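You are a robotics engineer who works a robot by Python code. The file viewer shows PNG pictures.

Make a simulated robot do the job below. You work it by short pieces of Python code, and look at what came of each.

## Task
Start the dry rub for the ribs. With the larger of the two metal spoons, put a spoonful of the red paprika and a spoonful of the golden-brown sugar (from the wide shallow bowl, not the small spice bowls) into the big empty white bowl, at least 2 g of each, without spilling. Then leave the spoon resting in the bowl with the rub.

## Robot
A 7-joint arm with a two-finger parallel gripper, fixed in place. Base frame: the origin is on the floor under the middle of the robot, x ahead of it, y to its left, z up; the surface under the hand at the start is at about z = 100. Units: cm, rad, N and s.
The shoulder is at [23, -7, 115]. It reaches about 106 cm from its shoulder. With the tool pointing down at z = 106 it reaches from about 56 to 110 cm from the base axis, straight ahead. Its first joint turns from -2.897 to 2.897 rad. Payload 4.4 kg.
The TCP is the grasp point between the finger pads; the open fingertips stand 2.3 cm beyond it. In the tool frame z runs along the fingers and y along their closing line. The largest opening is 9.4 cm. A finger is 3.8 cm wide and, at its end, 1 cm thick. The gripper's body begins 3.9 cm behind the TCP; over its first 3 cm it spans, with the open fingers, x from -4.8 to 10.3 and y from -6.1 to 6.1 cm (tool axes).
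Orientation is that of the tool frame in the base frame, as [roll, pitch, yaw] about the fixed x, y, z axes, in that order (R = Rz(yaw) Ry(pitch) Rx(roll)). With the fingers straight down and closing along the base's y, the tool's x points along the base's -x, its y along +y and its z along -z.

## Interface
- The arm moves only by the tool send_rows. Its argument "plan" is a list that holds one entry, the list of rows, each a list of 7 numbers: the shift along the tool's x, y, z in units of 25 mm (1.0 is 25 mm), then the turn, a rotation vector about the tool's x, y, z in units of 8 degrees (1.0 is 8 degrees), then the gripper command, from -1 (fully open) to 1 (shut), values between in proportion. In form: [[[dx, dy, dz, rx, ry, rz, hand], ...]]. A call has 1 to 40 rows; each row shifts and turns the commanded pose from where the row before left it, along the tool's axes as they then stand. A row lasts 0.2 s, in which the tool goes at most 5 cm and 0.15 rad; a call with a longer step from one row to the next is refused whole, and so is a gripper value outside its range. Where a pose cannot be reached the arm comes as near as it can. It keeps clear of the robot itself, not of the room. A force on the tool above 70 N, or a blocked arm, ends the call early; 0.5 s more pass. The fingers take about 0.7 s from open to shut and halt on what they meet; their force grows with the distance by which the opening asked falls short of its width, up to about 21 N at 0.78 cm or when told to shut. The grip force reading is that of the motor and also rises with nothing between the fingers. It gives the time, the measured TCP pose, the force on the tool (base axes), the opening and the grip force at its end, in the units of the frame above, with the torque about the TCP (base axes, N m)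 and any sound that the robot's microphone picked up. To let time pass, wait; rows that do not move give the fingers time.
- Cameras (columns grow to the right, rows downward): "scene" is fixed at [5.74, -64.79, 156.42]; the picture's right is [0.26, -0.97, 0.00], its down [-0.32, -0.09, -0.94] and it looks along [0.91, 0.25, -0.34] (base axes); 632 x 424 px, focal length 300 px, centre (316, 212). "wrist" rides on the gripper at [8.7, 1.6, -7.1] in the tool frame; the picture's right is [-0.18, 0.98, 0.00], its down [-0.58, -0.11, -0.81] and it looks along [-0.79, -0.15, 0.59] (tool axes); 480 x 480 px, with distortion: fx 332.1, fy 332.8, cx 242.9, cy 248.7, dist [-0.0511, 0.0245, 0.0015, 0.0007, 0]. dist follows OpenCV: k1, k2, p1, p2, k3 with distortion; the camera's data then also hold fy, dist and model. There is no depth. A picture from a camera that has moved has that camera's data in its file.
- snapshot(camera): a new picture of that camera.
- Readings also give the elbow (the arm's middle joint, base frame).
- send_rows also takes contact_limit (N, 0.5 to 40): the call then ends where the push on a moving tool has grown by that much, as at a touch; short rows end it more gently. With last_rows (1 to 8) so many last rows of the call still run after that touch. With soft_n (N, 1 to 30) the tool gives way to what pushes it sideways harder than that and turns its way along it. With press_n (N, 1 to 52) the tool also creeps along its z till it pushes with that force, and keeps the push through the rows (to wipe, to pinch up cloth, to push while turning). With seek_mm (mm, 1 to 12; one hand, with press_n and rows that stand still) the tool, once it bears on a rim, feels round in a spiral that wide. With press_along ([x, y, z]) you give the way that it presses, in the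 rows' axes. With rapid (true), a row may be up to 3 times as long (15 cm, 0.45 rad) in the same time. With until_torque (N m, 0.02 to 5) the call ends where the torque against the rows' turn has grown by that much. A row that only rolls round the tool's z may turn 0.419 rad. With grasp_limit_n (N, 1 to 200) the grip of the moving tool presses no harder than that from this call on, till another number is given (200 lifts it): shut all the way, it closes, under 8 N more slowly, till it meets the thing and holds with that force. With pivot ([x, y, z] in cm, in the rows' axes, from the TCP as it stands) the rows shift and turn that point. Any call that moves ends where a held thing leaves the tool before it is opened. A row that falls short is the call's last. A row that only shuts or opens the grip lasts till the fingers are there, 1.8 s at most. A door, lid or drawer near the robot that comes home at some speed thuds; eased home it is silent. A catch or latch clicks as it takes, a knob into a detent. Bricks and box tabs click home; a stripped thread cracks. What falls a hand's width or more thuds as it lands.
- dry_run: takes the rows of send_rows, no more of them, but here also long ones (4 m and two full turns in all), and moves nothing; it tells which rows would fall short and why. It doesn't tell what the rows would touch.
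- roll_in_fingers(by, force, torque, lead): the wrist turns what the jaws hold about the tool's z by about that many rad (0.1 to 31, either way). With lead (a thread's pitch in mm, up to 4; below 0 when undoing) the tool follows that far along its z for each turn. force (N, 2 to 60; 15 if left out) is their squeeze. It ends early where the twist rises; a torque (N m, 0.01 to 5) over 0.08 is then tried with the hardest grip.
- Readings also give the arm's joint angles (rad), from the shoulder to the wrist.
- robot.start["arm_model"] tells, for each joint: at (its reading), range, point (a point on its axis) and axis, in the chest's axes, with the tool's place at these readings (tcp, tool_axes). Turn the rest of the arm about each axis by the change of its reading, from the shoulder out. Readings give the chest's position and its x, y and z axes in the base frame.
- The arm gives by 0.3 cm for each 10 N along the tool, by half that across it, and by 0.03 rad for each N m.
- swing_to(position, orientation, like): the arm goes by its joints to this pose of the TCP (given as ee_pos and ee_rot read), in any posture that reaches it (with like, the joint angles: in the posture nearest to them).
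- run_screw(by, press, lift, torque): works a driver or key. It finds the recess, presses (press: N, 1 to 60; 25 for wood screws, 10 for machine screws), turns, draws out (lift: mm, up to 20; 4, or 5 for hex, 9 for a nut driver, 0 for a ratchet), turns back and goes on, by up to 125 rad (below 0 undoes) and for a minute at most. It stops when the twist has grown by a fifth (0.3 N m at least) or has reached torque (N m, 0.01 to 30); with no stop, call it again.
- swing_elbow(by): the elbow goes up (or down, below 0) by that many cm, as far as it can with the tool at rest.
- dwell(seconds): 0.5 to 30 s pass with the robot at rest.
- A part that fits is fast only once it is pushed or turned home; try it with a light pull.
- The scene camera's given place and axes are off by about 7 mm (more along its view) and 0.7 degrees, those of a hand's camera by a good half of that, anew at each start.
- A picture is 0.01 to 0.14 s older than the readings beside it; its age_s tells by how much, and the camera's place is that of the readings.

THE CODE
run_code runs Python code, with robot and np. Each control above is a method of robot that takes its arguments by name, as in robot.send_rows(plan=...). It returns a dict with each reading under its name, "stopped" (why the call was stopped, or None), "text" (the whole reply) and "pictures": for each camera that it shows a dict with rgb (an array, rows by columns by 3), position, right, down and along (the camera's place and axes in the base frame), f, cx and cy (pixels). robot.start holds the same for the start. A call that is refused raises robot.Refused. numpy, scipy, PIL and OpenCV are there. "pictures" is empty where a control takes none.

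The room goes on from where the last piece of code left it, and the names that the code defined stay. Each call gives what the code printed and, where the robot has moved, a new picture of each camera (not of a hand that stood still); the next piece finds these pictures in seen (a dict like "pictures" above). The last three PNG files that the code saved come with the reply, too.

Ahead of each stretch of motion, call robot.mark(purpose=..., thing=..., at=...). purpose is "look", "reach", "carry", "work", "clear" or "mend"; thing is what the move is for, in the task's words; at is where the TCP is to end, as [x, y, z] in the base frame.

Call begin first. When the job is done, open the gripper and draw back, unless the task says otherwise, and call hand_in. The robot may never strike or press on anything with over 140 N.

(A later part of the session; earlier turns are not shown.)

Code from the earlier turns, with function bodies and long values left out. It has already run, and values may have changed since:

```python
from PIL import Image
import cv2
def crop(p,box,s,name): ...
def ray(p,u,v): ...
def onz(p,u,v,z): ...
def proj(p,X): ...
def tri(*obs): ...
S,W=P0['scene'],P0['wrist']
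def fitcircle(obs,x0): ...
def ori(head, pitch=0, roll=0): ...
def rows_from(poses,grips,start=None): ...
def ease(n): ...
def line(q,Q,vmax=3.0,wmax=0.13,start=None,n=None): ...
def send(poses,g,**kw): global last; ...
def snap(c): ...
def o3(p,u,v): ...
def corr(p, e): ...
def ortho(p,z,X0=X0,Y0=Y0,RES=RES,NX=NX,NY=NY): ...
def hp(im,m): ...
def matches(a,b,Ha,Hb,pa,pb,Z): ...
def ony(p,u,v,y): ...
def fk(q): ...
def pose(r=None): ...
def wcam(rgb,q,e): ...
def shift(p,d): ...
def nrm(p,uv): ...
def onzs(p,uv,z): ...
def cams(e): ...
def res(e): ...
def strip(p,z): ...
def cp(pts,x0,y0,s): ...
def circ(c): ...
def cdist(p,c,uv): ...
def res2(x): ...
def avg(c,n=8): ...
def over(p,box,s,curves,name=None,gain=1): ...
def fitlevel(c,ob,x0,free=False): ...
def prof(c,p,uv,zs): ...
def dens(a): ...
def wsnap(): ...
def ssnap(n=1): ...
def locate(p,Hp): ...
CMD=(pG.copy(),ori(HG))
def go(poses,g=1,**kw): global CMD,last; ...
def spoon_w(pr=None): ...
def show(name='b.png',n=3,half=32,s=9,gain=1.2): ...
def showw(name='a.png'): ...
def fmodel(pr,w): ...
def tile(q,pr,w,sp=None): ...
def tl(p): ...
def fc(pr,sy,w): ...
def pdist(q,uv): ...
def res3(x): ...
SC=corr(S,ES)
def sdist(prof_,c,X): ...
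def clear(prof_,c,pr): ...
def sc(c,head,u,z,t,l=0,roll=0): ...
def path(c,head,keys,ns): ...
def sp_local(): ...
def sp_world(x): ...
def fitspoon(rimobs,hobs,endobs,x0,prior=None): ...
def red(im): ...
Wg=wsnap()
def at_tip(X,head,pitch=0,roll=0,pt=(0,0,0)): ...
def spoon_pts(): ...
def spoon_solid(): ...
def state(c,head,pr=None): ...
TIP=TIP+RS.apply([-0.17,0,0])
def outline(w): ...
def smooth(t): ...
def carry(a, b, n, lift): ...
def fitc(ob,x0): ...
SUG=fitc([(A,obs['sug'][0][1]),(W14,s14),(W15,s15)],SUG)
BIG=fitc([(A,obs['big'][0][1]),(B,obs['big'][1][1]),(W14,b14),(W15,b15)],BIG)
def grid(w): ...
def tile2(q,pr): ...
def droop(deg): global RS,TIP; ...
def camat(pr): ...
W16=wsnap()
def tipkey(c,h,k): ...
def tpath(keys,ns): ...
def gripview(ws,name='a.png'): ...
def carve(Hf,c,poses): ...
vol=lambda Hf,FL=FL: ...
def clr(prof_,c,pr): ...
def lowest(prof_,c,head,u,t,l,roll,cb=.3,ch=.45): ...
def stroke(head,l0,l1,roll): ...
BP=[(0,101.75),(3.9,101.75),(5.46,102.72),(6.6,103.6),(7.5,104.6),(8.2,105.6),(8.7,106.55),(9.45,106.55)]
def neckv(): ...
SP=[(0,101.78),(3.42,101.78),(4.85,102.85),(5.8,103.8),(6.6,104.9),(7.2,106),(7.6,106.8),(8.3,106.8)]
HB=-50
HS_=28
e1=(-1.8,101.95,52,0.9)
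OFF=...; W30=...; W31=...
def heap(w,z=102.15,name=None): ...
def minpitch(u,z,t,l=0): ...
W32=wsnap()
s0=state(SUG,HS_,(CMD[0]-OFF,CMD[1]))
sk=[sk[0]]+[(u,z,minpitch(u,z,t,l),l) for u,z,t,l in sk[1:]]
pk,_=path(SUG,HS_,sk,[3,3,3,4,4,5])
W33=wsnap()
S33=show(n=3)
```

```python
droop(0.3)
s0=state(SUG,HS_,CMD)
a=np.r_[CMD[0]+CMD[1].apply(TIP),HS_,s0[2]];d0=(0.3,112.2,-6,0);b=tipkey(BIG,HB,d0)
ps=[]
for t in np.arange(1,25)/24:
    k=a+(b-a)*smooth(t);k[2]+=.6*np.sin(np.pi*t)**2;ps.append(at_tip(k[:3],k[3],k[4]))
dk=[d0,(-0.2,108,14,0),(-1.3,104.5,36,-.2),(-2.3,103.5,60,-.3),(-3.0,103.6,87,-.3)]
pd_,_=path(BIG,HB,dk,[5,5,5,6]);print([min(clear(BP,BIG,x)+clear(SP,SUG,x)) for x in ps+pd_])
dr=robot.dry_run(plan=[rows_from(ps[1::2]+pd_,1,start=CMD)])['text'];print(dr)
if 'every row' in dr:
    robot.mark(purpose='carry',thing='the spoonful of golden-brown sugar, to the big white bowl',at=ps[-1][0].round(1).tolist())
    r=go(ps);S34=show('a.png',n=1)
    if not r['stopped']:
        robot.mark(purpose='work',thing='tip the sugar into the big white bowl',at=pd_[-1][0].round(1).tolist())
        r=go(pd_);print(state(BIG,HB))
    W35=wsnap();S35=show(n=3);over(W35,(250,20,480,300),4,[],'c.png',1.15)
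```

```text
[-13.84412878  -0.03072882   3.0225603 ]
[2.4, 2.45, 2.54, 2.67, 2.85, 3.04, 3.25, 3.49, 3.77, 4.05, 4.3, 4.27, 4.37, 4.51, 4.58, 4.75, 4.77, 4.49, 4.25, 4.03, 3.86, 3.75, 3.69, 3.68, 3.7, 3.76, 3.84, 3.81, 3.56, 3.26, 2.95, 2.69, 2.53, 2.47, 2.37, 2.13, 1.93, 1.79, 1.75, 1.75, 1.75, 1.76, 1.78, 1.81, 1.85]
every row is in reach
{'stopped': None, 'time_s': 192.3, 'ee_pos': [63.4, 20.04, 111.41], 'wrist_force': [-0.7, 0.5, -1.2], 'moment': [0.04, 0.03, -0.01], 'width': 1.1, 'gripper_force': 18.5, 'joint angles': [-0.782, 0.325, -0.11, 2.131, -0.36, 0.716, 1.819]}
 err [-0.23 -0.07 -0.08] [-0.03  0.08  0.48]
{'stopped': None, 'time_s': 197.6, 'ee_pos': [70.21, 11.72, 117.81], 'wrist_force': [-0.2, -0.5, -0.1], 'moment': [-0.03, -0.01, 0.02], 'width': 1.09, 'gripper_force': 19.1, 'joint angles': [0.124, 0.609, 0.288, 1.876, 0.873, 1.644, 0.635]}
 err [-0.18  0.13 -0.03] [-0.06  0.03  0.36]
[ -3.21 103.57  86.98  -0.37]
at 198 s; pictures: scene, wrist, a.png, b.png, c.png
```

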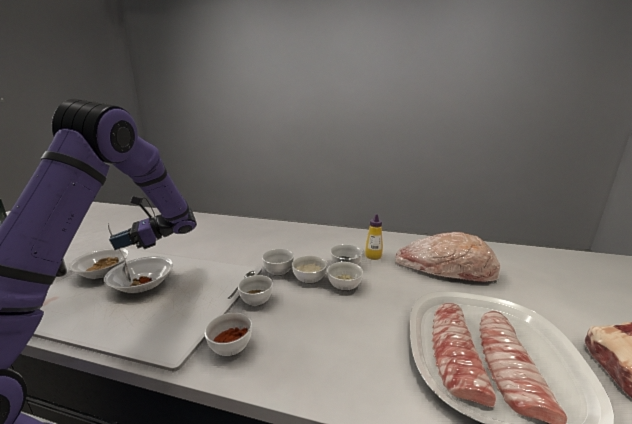

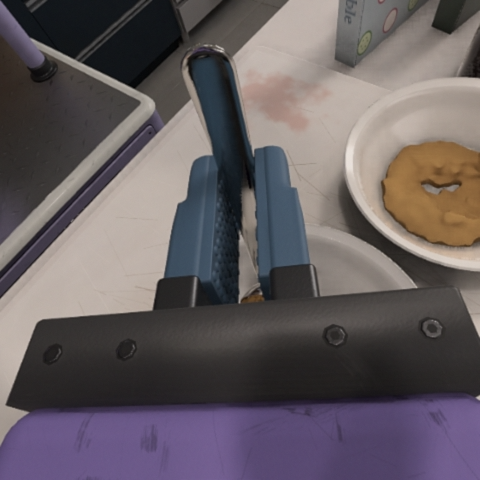

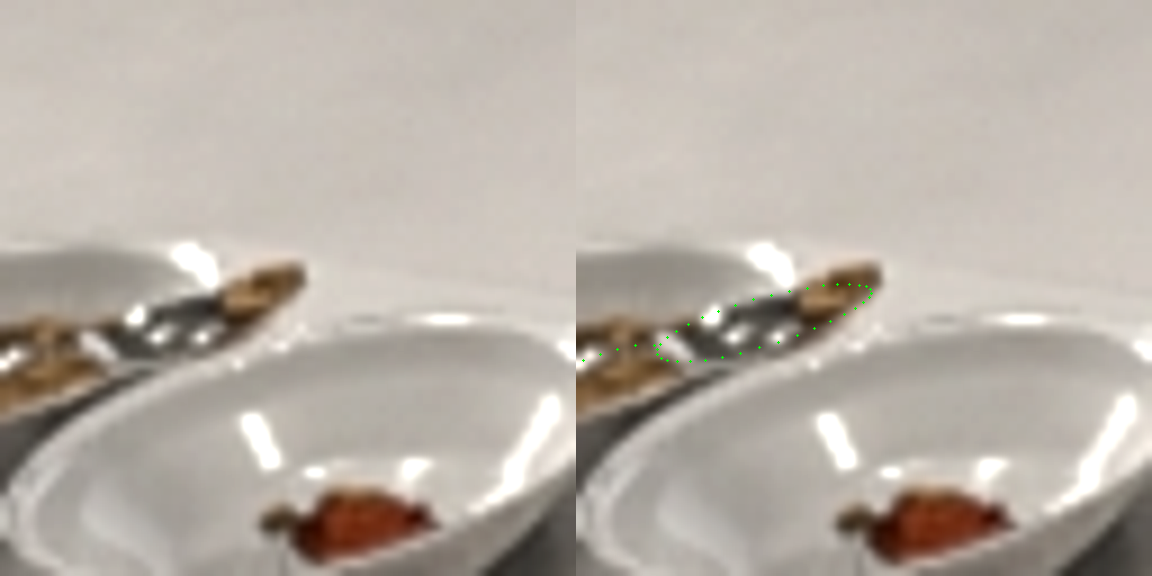

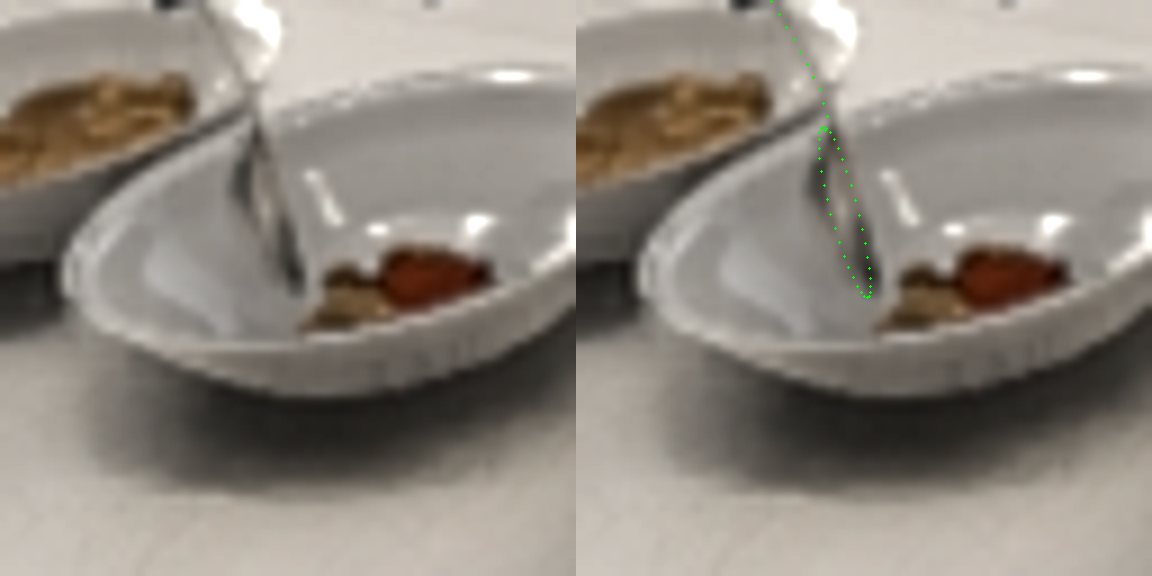

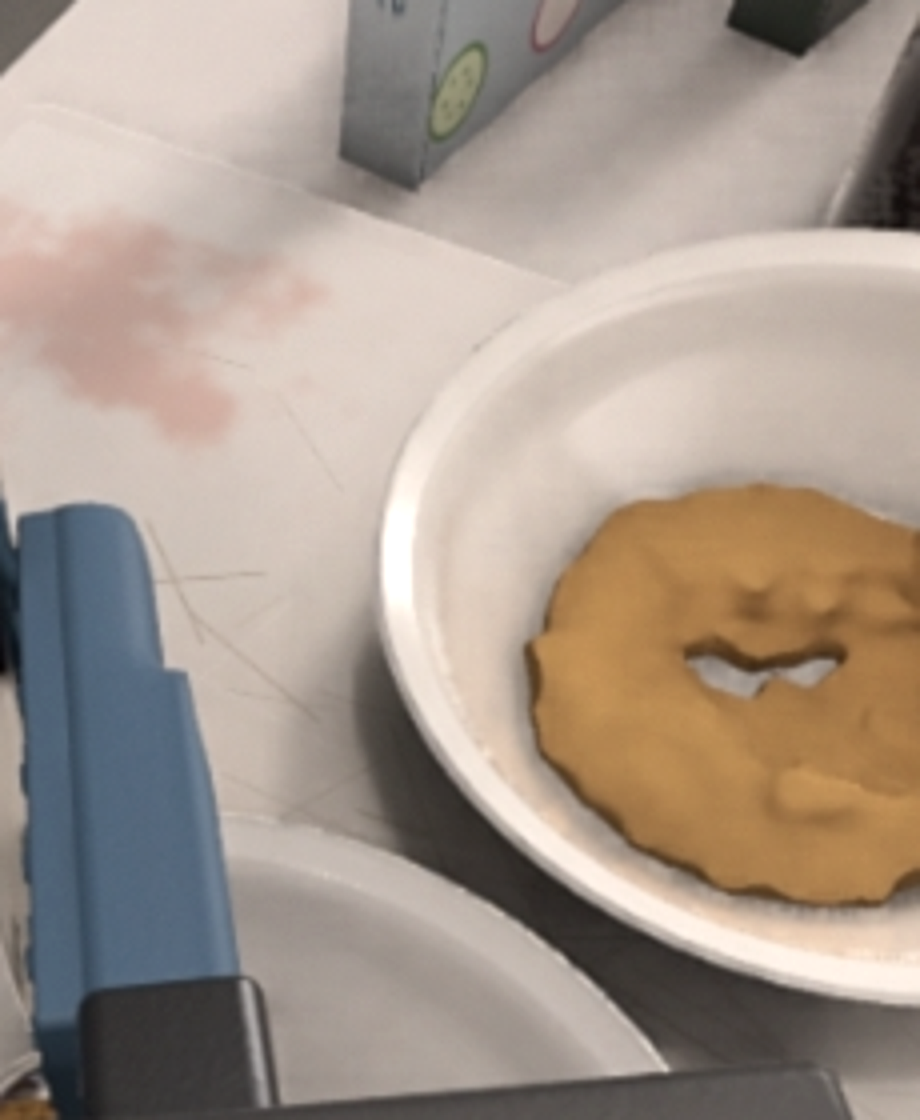

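```python
ring=circ([70.9,10.8,102.1,2.4])[::60]
for t,h,pi_ in [((63.3,15,115.5),-62,16),((63.5,13.3,114.5),-55,18),((63.5,12.8,114.5),-55,20),((64,13.2,114.5),-60,20),((64.5,13.8,114),-65,18)]:
    pr=(np.array(t,float),ori(h,pi_));q=proj(camat(pr),ring);print(t,h,pi_,q.min(0).round(),q.max(0).round(),(pr[0]+pr[1].apply(TIP)).round(1),min(min(clear(BP,BIG,x)) for x in line(*pr,start=CMD)))
```

```text
(63.3, 15, 115.5) -62 16 [299. 175.] [362. 228.] [ 69.1   4.  108.8] 1.7
(63.5, 13.3, 114.5) -55 18 [298. 175.] [364. 233.] [ 70.5   3.3 107.3] 1.51
(63.5, 12.8, 114.5) -55 20 [302. 175.] [369. 235.] [ 70.3   3.  106.9] 1.48
(64, 13.2, 114.5) -60 20 [300. 171.] [367. 231.] [ 70.    2.8 106.9] 1.29
(64.5, 13.8, 114) -65 18 [297. 167.] [365. 226.] [ 69.6   2.7 106.8] 1.1
at 198 s; pictures: none, as the robot has not moved
```

```python
tgt=(np.array([63.2,13.2,115.0]),ori(-57,20))
ps=line(*tgt,start=CMD,wmax=.11);print([min(clear(BP,BIG,x)) for x in ps])
robot.mark(purpose='carry',thing='the larger metal spoon, to rest in the big white bowl',at=[65.5,14,109.3])
r=go(ps)
W36=wsnap();S36=ssnap(2)
Image.fromarray(heap(W36)).save('a.png');over(W36,(285,140,425,270),7,[],'b.png',1.3);gripview([Wg,W33,W36],'c.png')
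```

```text
[1.73, 1.62, 1.59, 1.66, 1.87, 2.11, 2.09, 2.05, 1.94, 1.8, 1.66, 1.67]
{'stopped': None, 'time_s': 200.5, 'ee_pos': [63.23, 13.28, 114.95], 'wrist_force': [-0.1, -1.2, -0.4], 'moment': [0.01, 0.05, 0.0], 'width': 1.09, 'gripper_force': 18.9, 'joint angles': [-0.206, 0.237, 0.147, 2.164, 0.412, 0.866, 1.051]}
 err [-0.09  0.06 -0.01] [ 0.33 -0.08  0.29]
paprika cm2 13.188400000000001 sugar cm2 13.9816
at 200 s; pictures: scene, wrist, a.png, b.png, c.png
```

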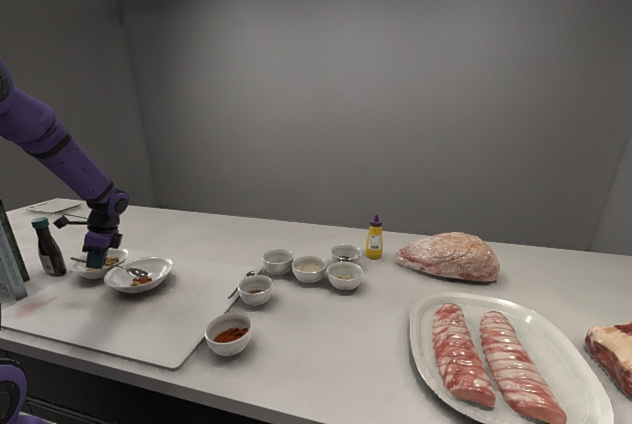

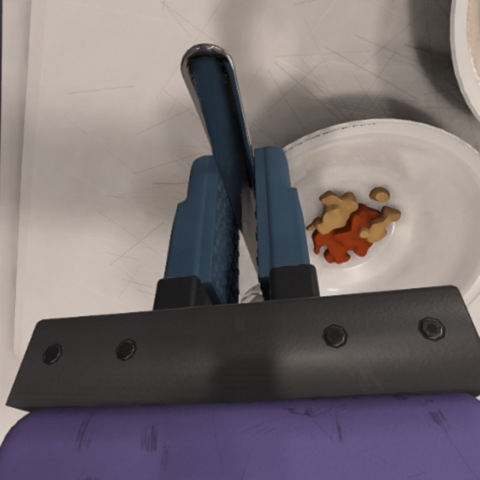

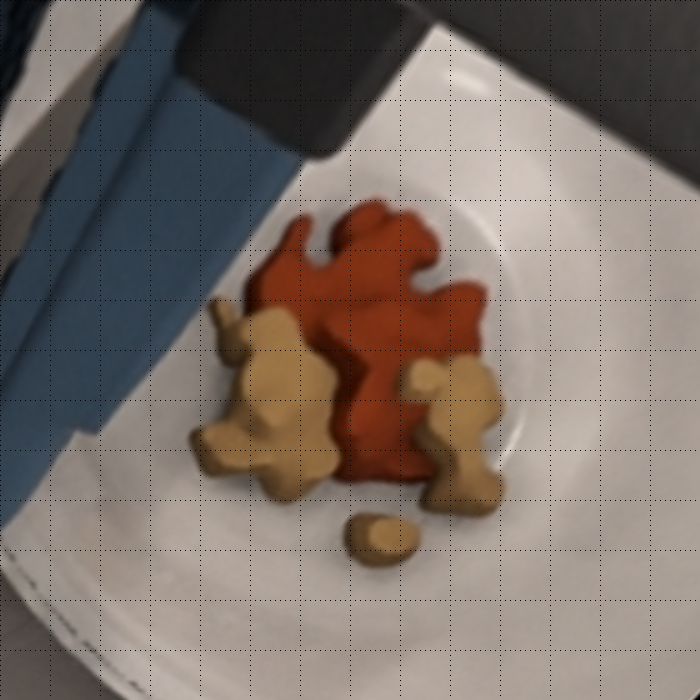

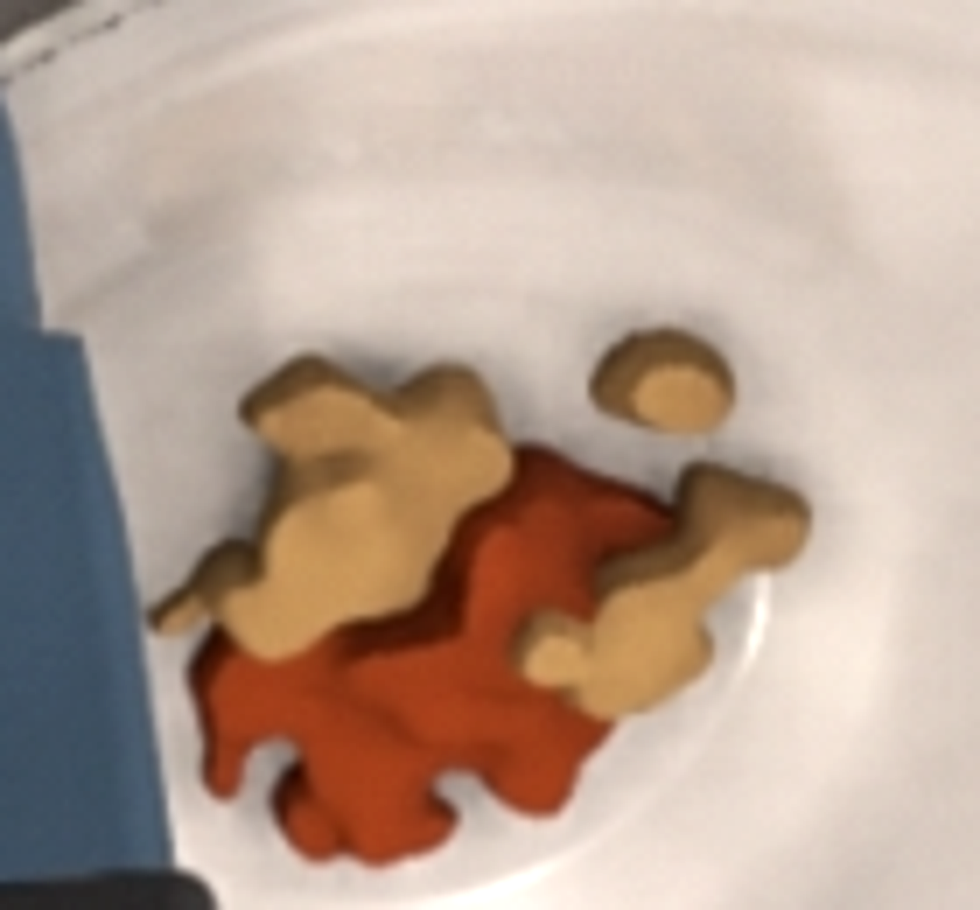

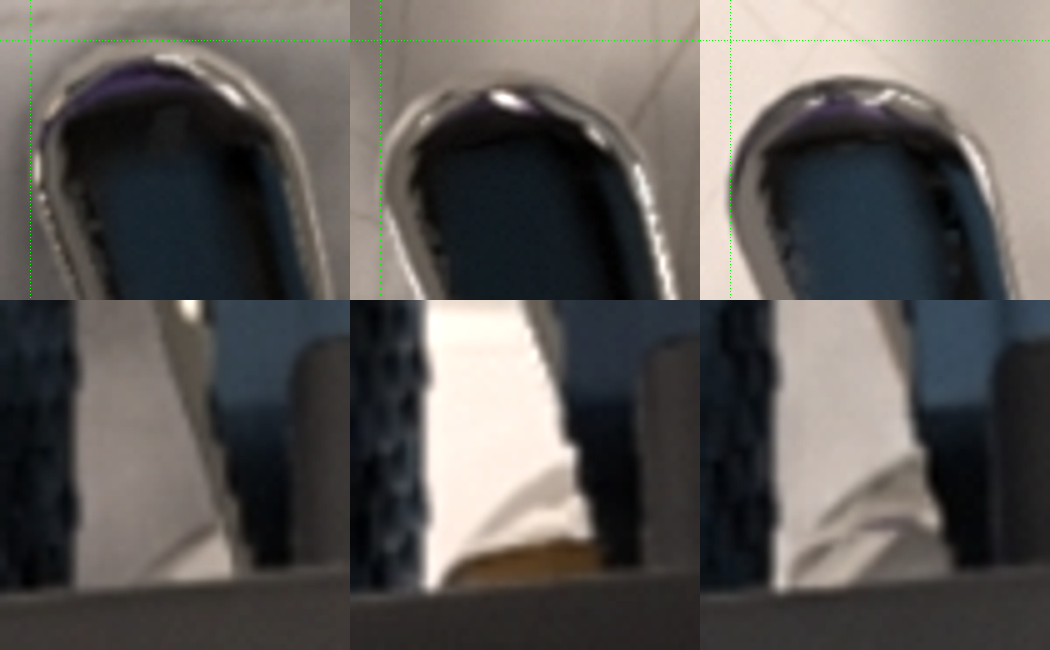

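```python
droop(0.4);SB,SH=spoon_solid()
HF=-42;uF=5.1
tF=18
while True:
    zF=lowest(BP,BIG,HF,uF,tF,0,0,cb=0.02,ch=-9)
    if clear(BP,BIG,sc(BIG,HF,uF,zF,tF))[2]>=0.3: break
    tF+=.5
print(uF,zF,tF,clear(BP,BIG,sc(BIG,HF,uF,zF,tF)))
a=np.r_[CMD[0]+CMD[1].apply(TIP),-57,state(BIG,-57,CMD)[2]]
o_=np.array([.12,0,.05,0,0])
ps=tpath([a,tipkey(BIG,HF,(uF,zF+1.3,tF+1))+o_,tipkey(BIG,HF,(uF,zF,tF))+o_],[10,7]);print([clear(BP,BIG,x) for x in ps])
robot.mark(purpose='carry',thing='the larger metal spoon, to rest in the big white bowl',at=ps[-1][0].round(1).tolist())
r=go(ps,contact_limit=2);print(state(BIG,HF))
W37=wsnap();gripview([W33,W36,W37]);S37=show(n=2)
```

```text
[-13.8320734   -0.03072882   3.13103715]
5.1 102.5390625 24.5 [0.03, 1.18, 0.37]
[[2.11, 4.95, 5.05], [2.54, 5.21, 4.53], [2.74, 4.92, 4.05], [2.73, 4.61, 3.65], [2.55, 4.29, 3.36], [2.26, 3.96, 3.08], [1.93, 3.64, 2.8], [1.6, 3.33, 2.52], [1.31, 3.04, 2.21], [1.09, 2.75, 1.92], [0.91, 2.48, 1.66], [0.73, 2.22, 1.41], [0.57, 1.98, 1.17], [0.41, 1.76, 0.94], [0.26, 1.56, 0.74], [0.13, 1.39, 0.57], [0.02, 1.25, 0.43]]
{'stopped': None, 'time_s': 204.8, 'ee_pos': [66.96, 14.63, 109.24], 'wrist_force': [0.2, -0.1, 0.1], 'moment': [0.03, 0.03, -0.01], 'width': 1.09, 'gripper_force': 18.8, 'joint angles': [-0.251, 0.403, 0.148, 2.077, 0.244, 0.799, 0.935]}
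 err [-0.12  0.07 -0.01] [0.11 0.18 0.39]
[  5.03 102.53  24.71   0.14]
at 205 s; pictures: scene, wrist, a.png, b.png
```

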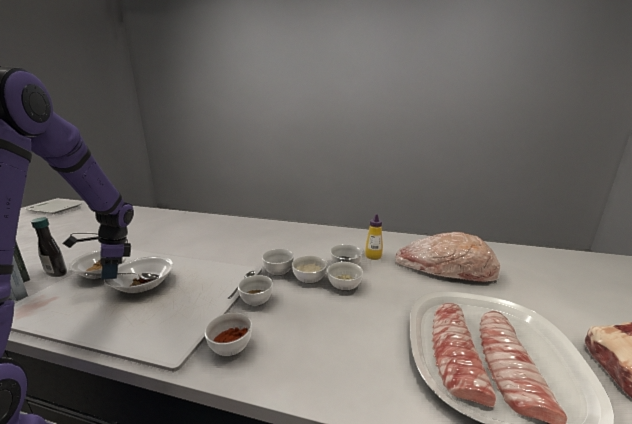

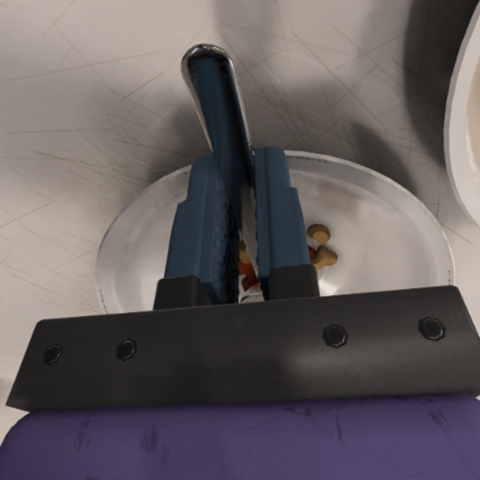

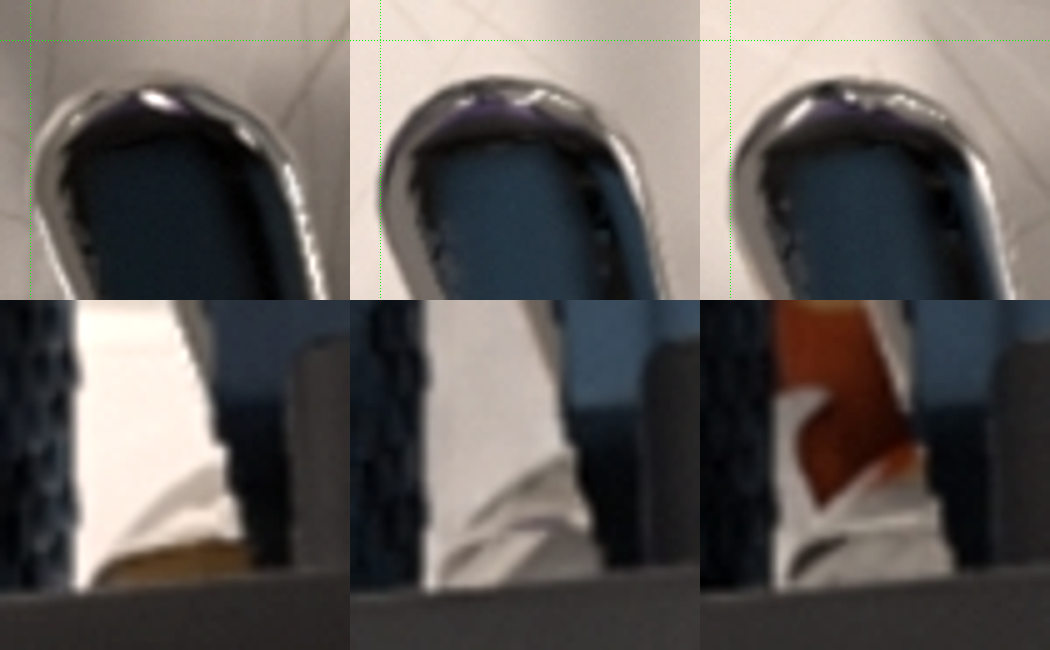

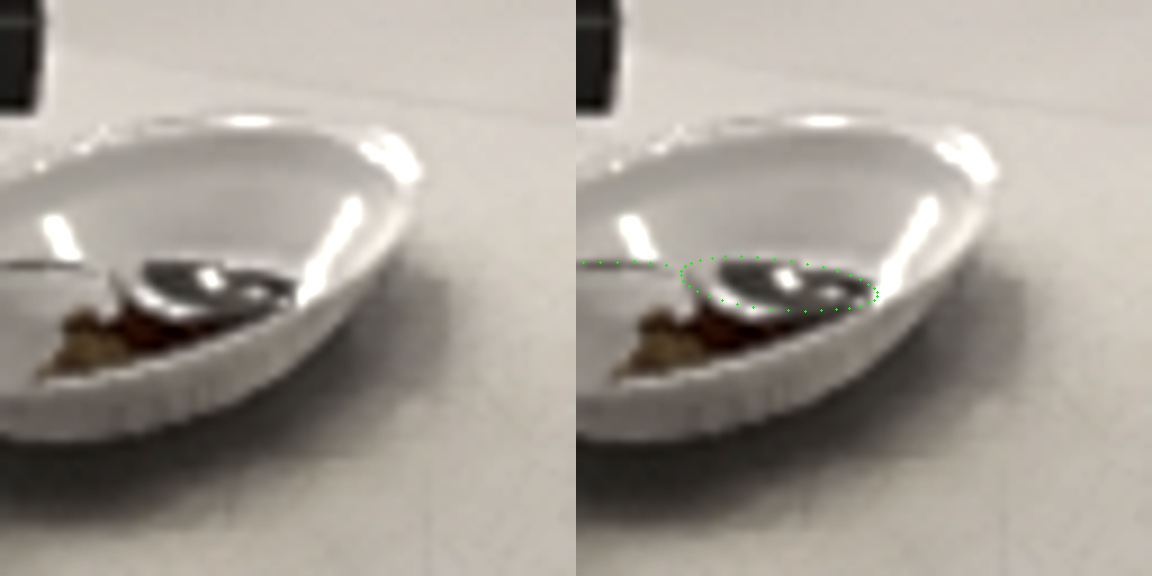

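```python
p,R=CMD
r=go([(p+[0,0,-d],R) for d in (.1,.2,.3)],contact_limit=1.5);print(state(BIG,HF))
robot.mark(purpose='clear',thing='the larger metal spoon',at=[64.5,16.5,123])
r=go([CMD]*6,[.7,.66,.62,.55,.45,.35])
W38=wsnap();S38=ssnap(2);over(S38,(90,240,185,305),12,[],'b.png',1.3);crop(W38,(60,0,480,320),3,'a.png')
```

```text
{'stopped': "stopped in row 2: the force on the tool changed by as much as was asked; the commanded pose now lies on the row's line, as far along as the tool got", 'time_s': 206.1, 'ee_pos': [66.98, 14.6, 109.2], 'wrist_force': [-0.3, 0.3, 0.4], 'moment': [0.01, -0.01, -0.02], 'width': 1.09, 'gripper_force': 18.5, 'joint angles': [-0.251, 0.405, 0.148, 2.077, 0.244, 0.798, 0.935]}
 err [-0.11  0.07  0.19] [0.09 0.24 0.38]
[  5.03 102.43  24.74   0.13]
{'stopped': None, 'time_s': 207.6, 'ee_pos': [66.98, 14.61, 109.22], 'wrist_force': [-0.4, 0.0, -0.3], 'moment': [0.0, 0.03, 0.0], 'width': 3.03, 'gripper_force': 0.0, 'joint angles': [-0.25, 0.403, 0.15, 2.079, 0.244, 0.792, 0.932]}
 err [0.01 0.03 0.03] [ 0.13 -0.35  0.15]
at 209 s; pictures: scene, wrist, b.png, a.png
```

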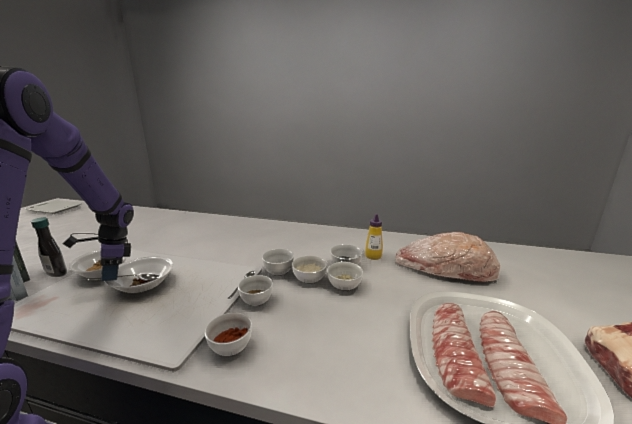

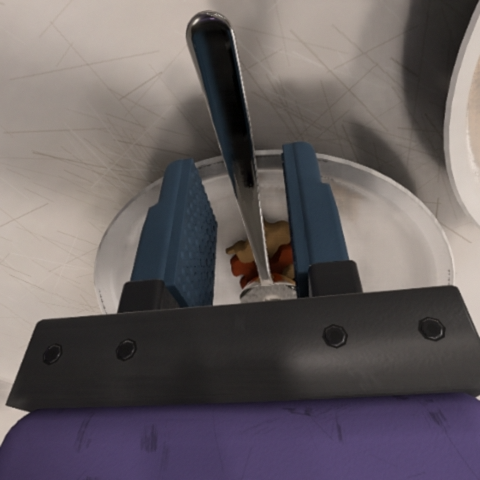

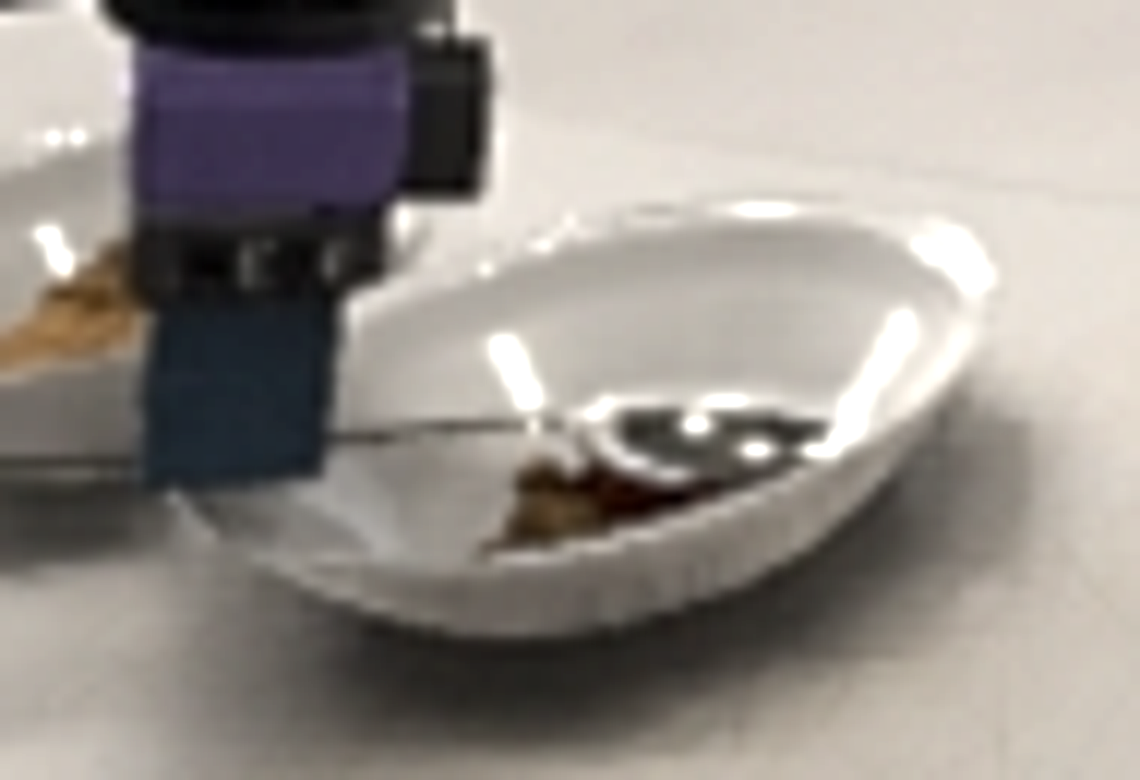

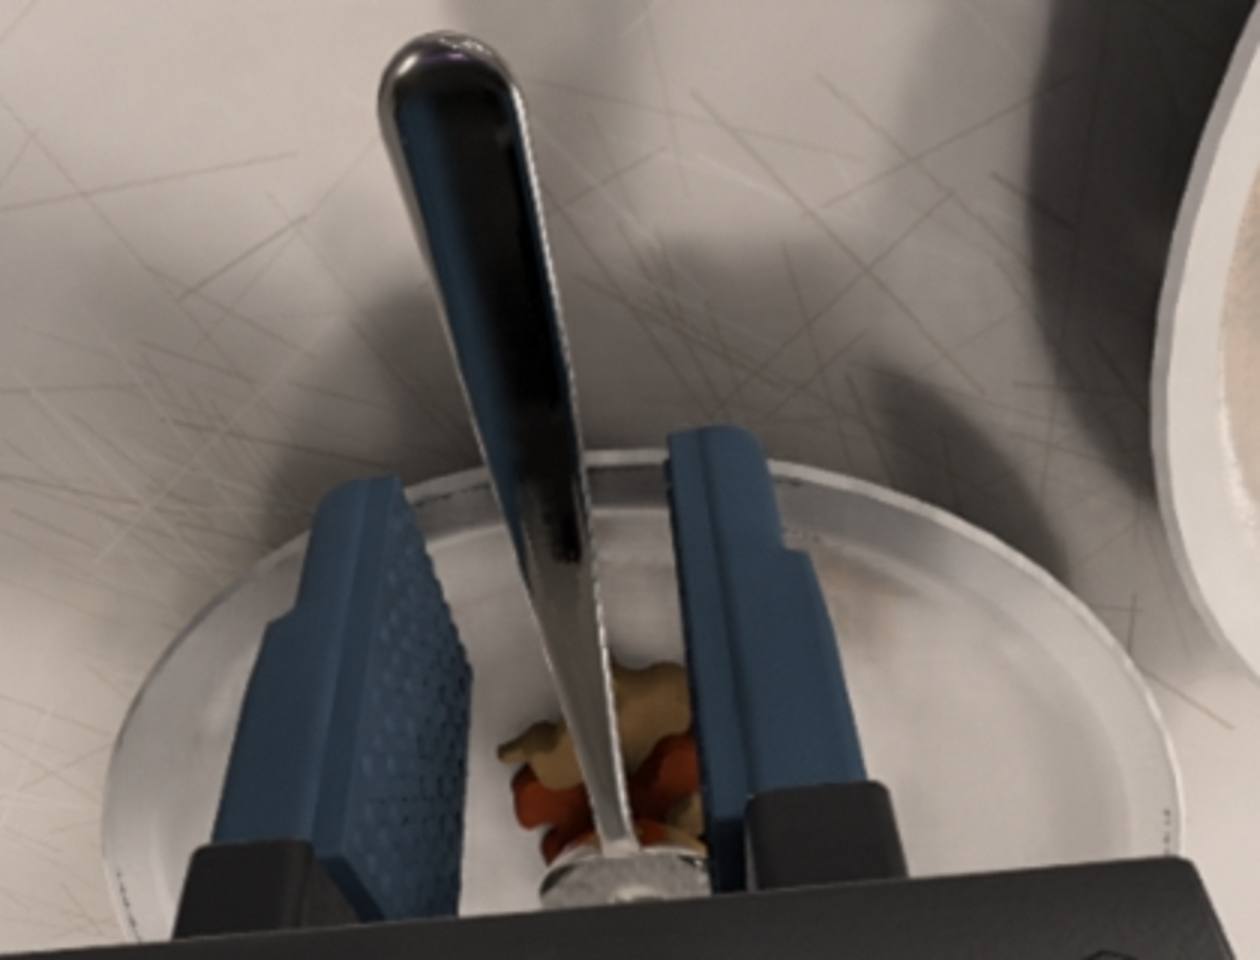

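```python
robot.mark(purpose='clear',thing='the larger metal spoon',at=[63.5,17,126])
ps=line([63.5,17,126],ori(-42,10),start=CMD,vmax=2.2)
r=go(ps,list(np.clip(np.linspace(.5,-1.4,len(ps)),-1,.35)))
W39=wsnap();S39=ssnap(5)
crop(W39,(0,0,480,320),3,'a.png')
Image.fromarray(np.vstack([over(S39,(0,205,390,385),4,[],gain=1.25),over(dict(SC,rgb=S['rgb']),(0,205,390,385),4,[],gain=1.25)])).save('b.png')
f=lambda im:cv2.GaussianBlur(im.astype(np.float32),(0,0),.7)
a_,b_=f(S39['rgb']),f(S['rgb']);d=np.abs(a_*np.median(b_)/np.median(a_)-b_).max(2)
Image.fromarray(np.clip(d*5,0,255).astype(np.uint8)).resize((1264,848),Image.NEAREST).save('c.png')
```

```text
{'stopped': None, 'time_s': 211.5, 'ee_pos': [63.61, 17.01, 125.99], 'wrist_force': [0.3, 0.2, -0.7], 'moment': [-0.04, -0.01, 0.03], 'width': 9.33, 'gripper_force': 0.0, 'joint angles': [-0.34, 0.127, 0.15, 1.97, 0.159, 1.105, 1.15]}
 err [-0.12 -0.    0.03] [-0.01 -0.37 -0.21]
at 213 s; pictures: scene, wrist, a.png, b.png, c.png
```

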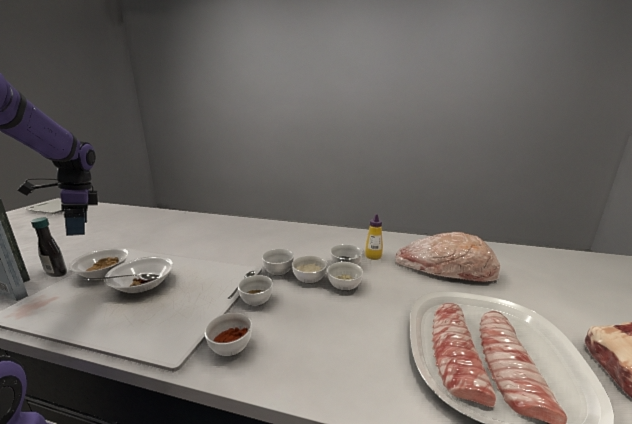

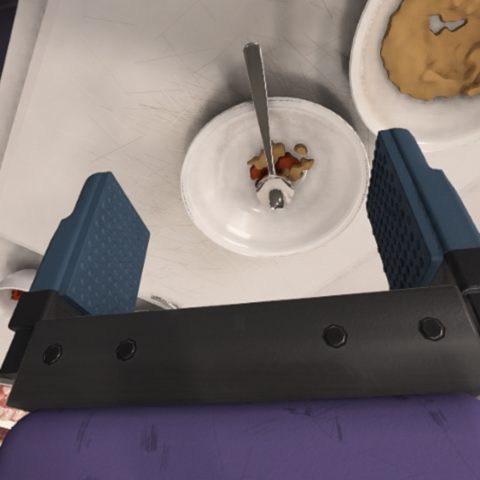

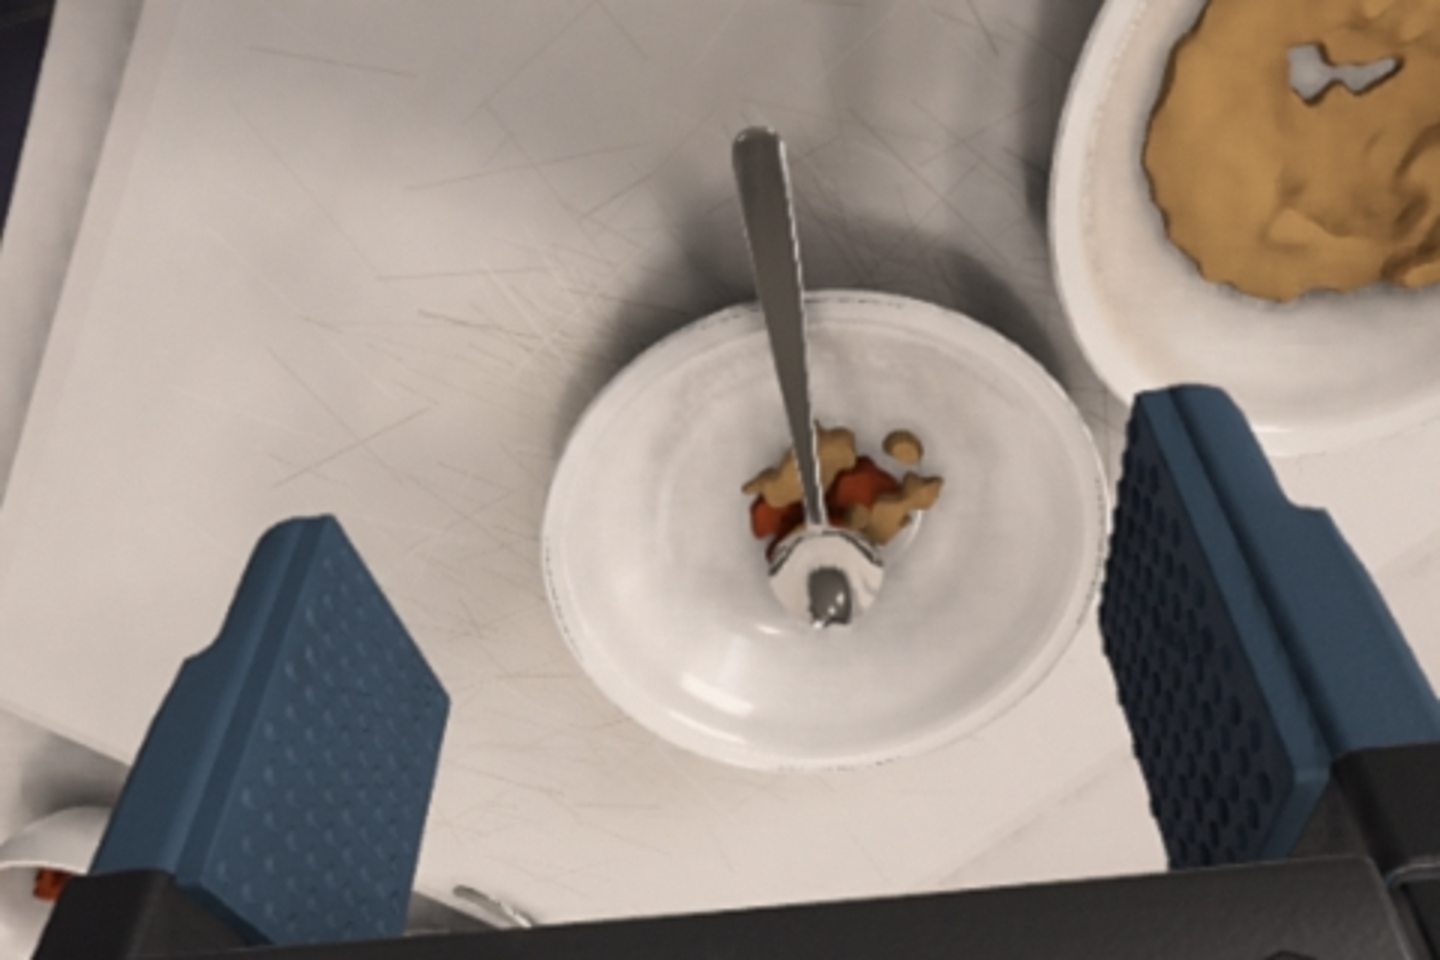

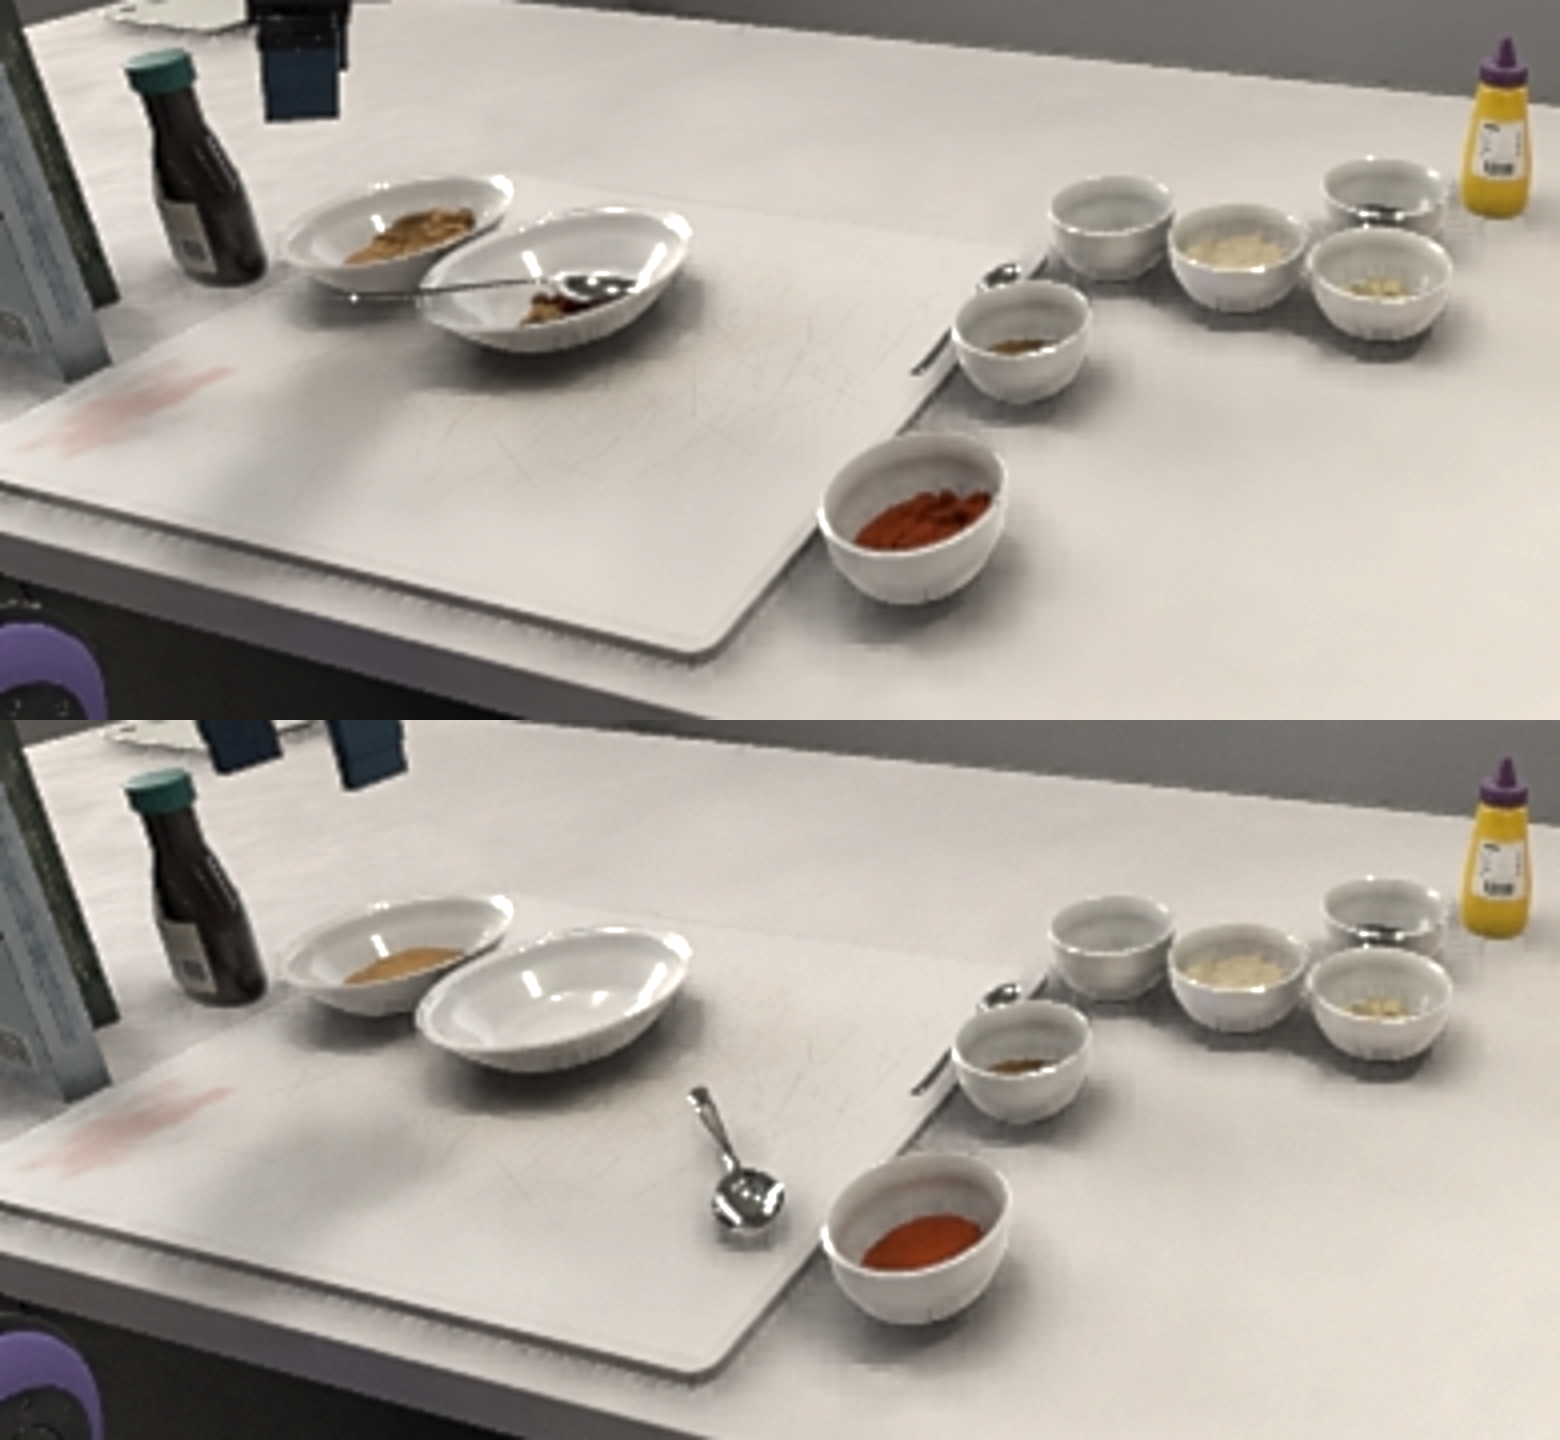

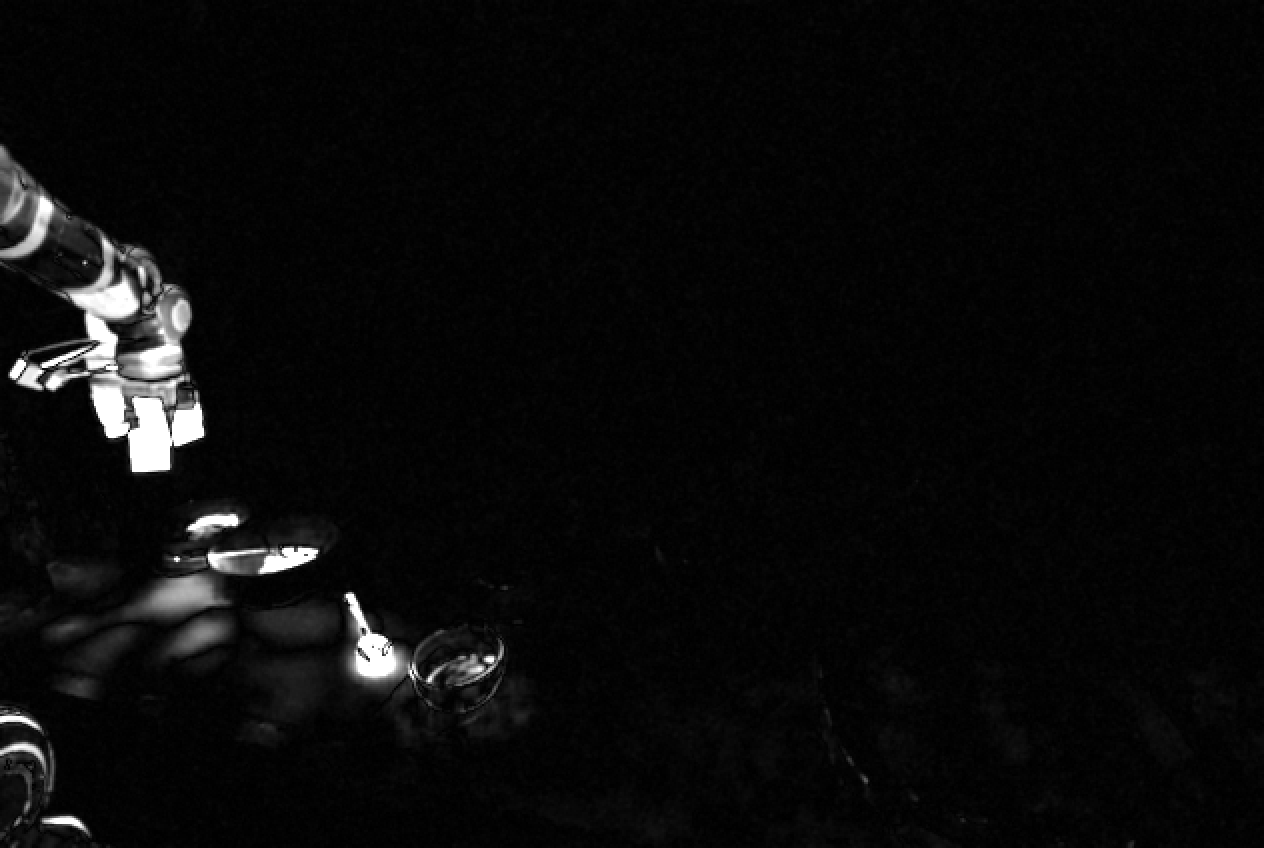

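Request:
hand_in()

```text
Handed in.
```

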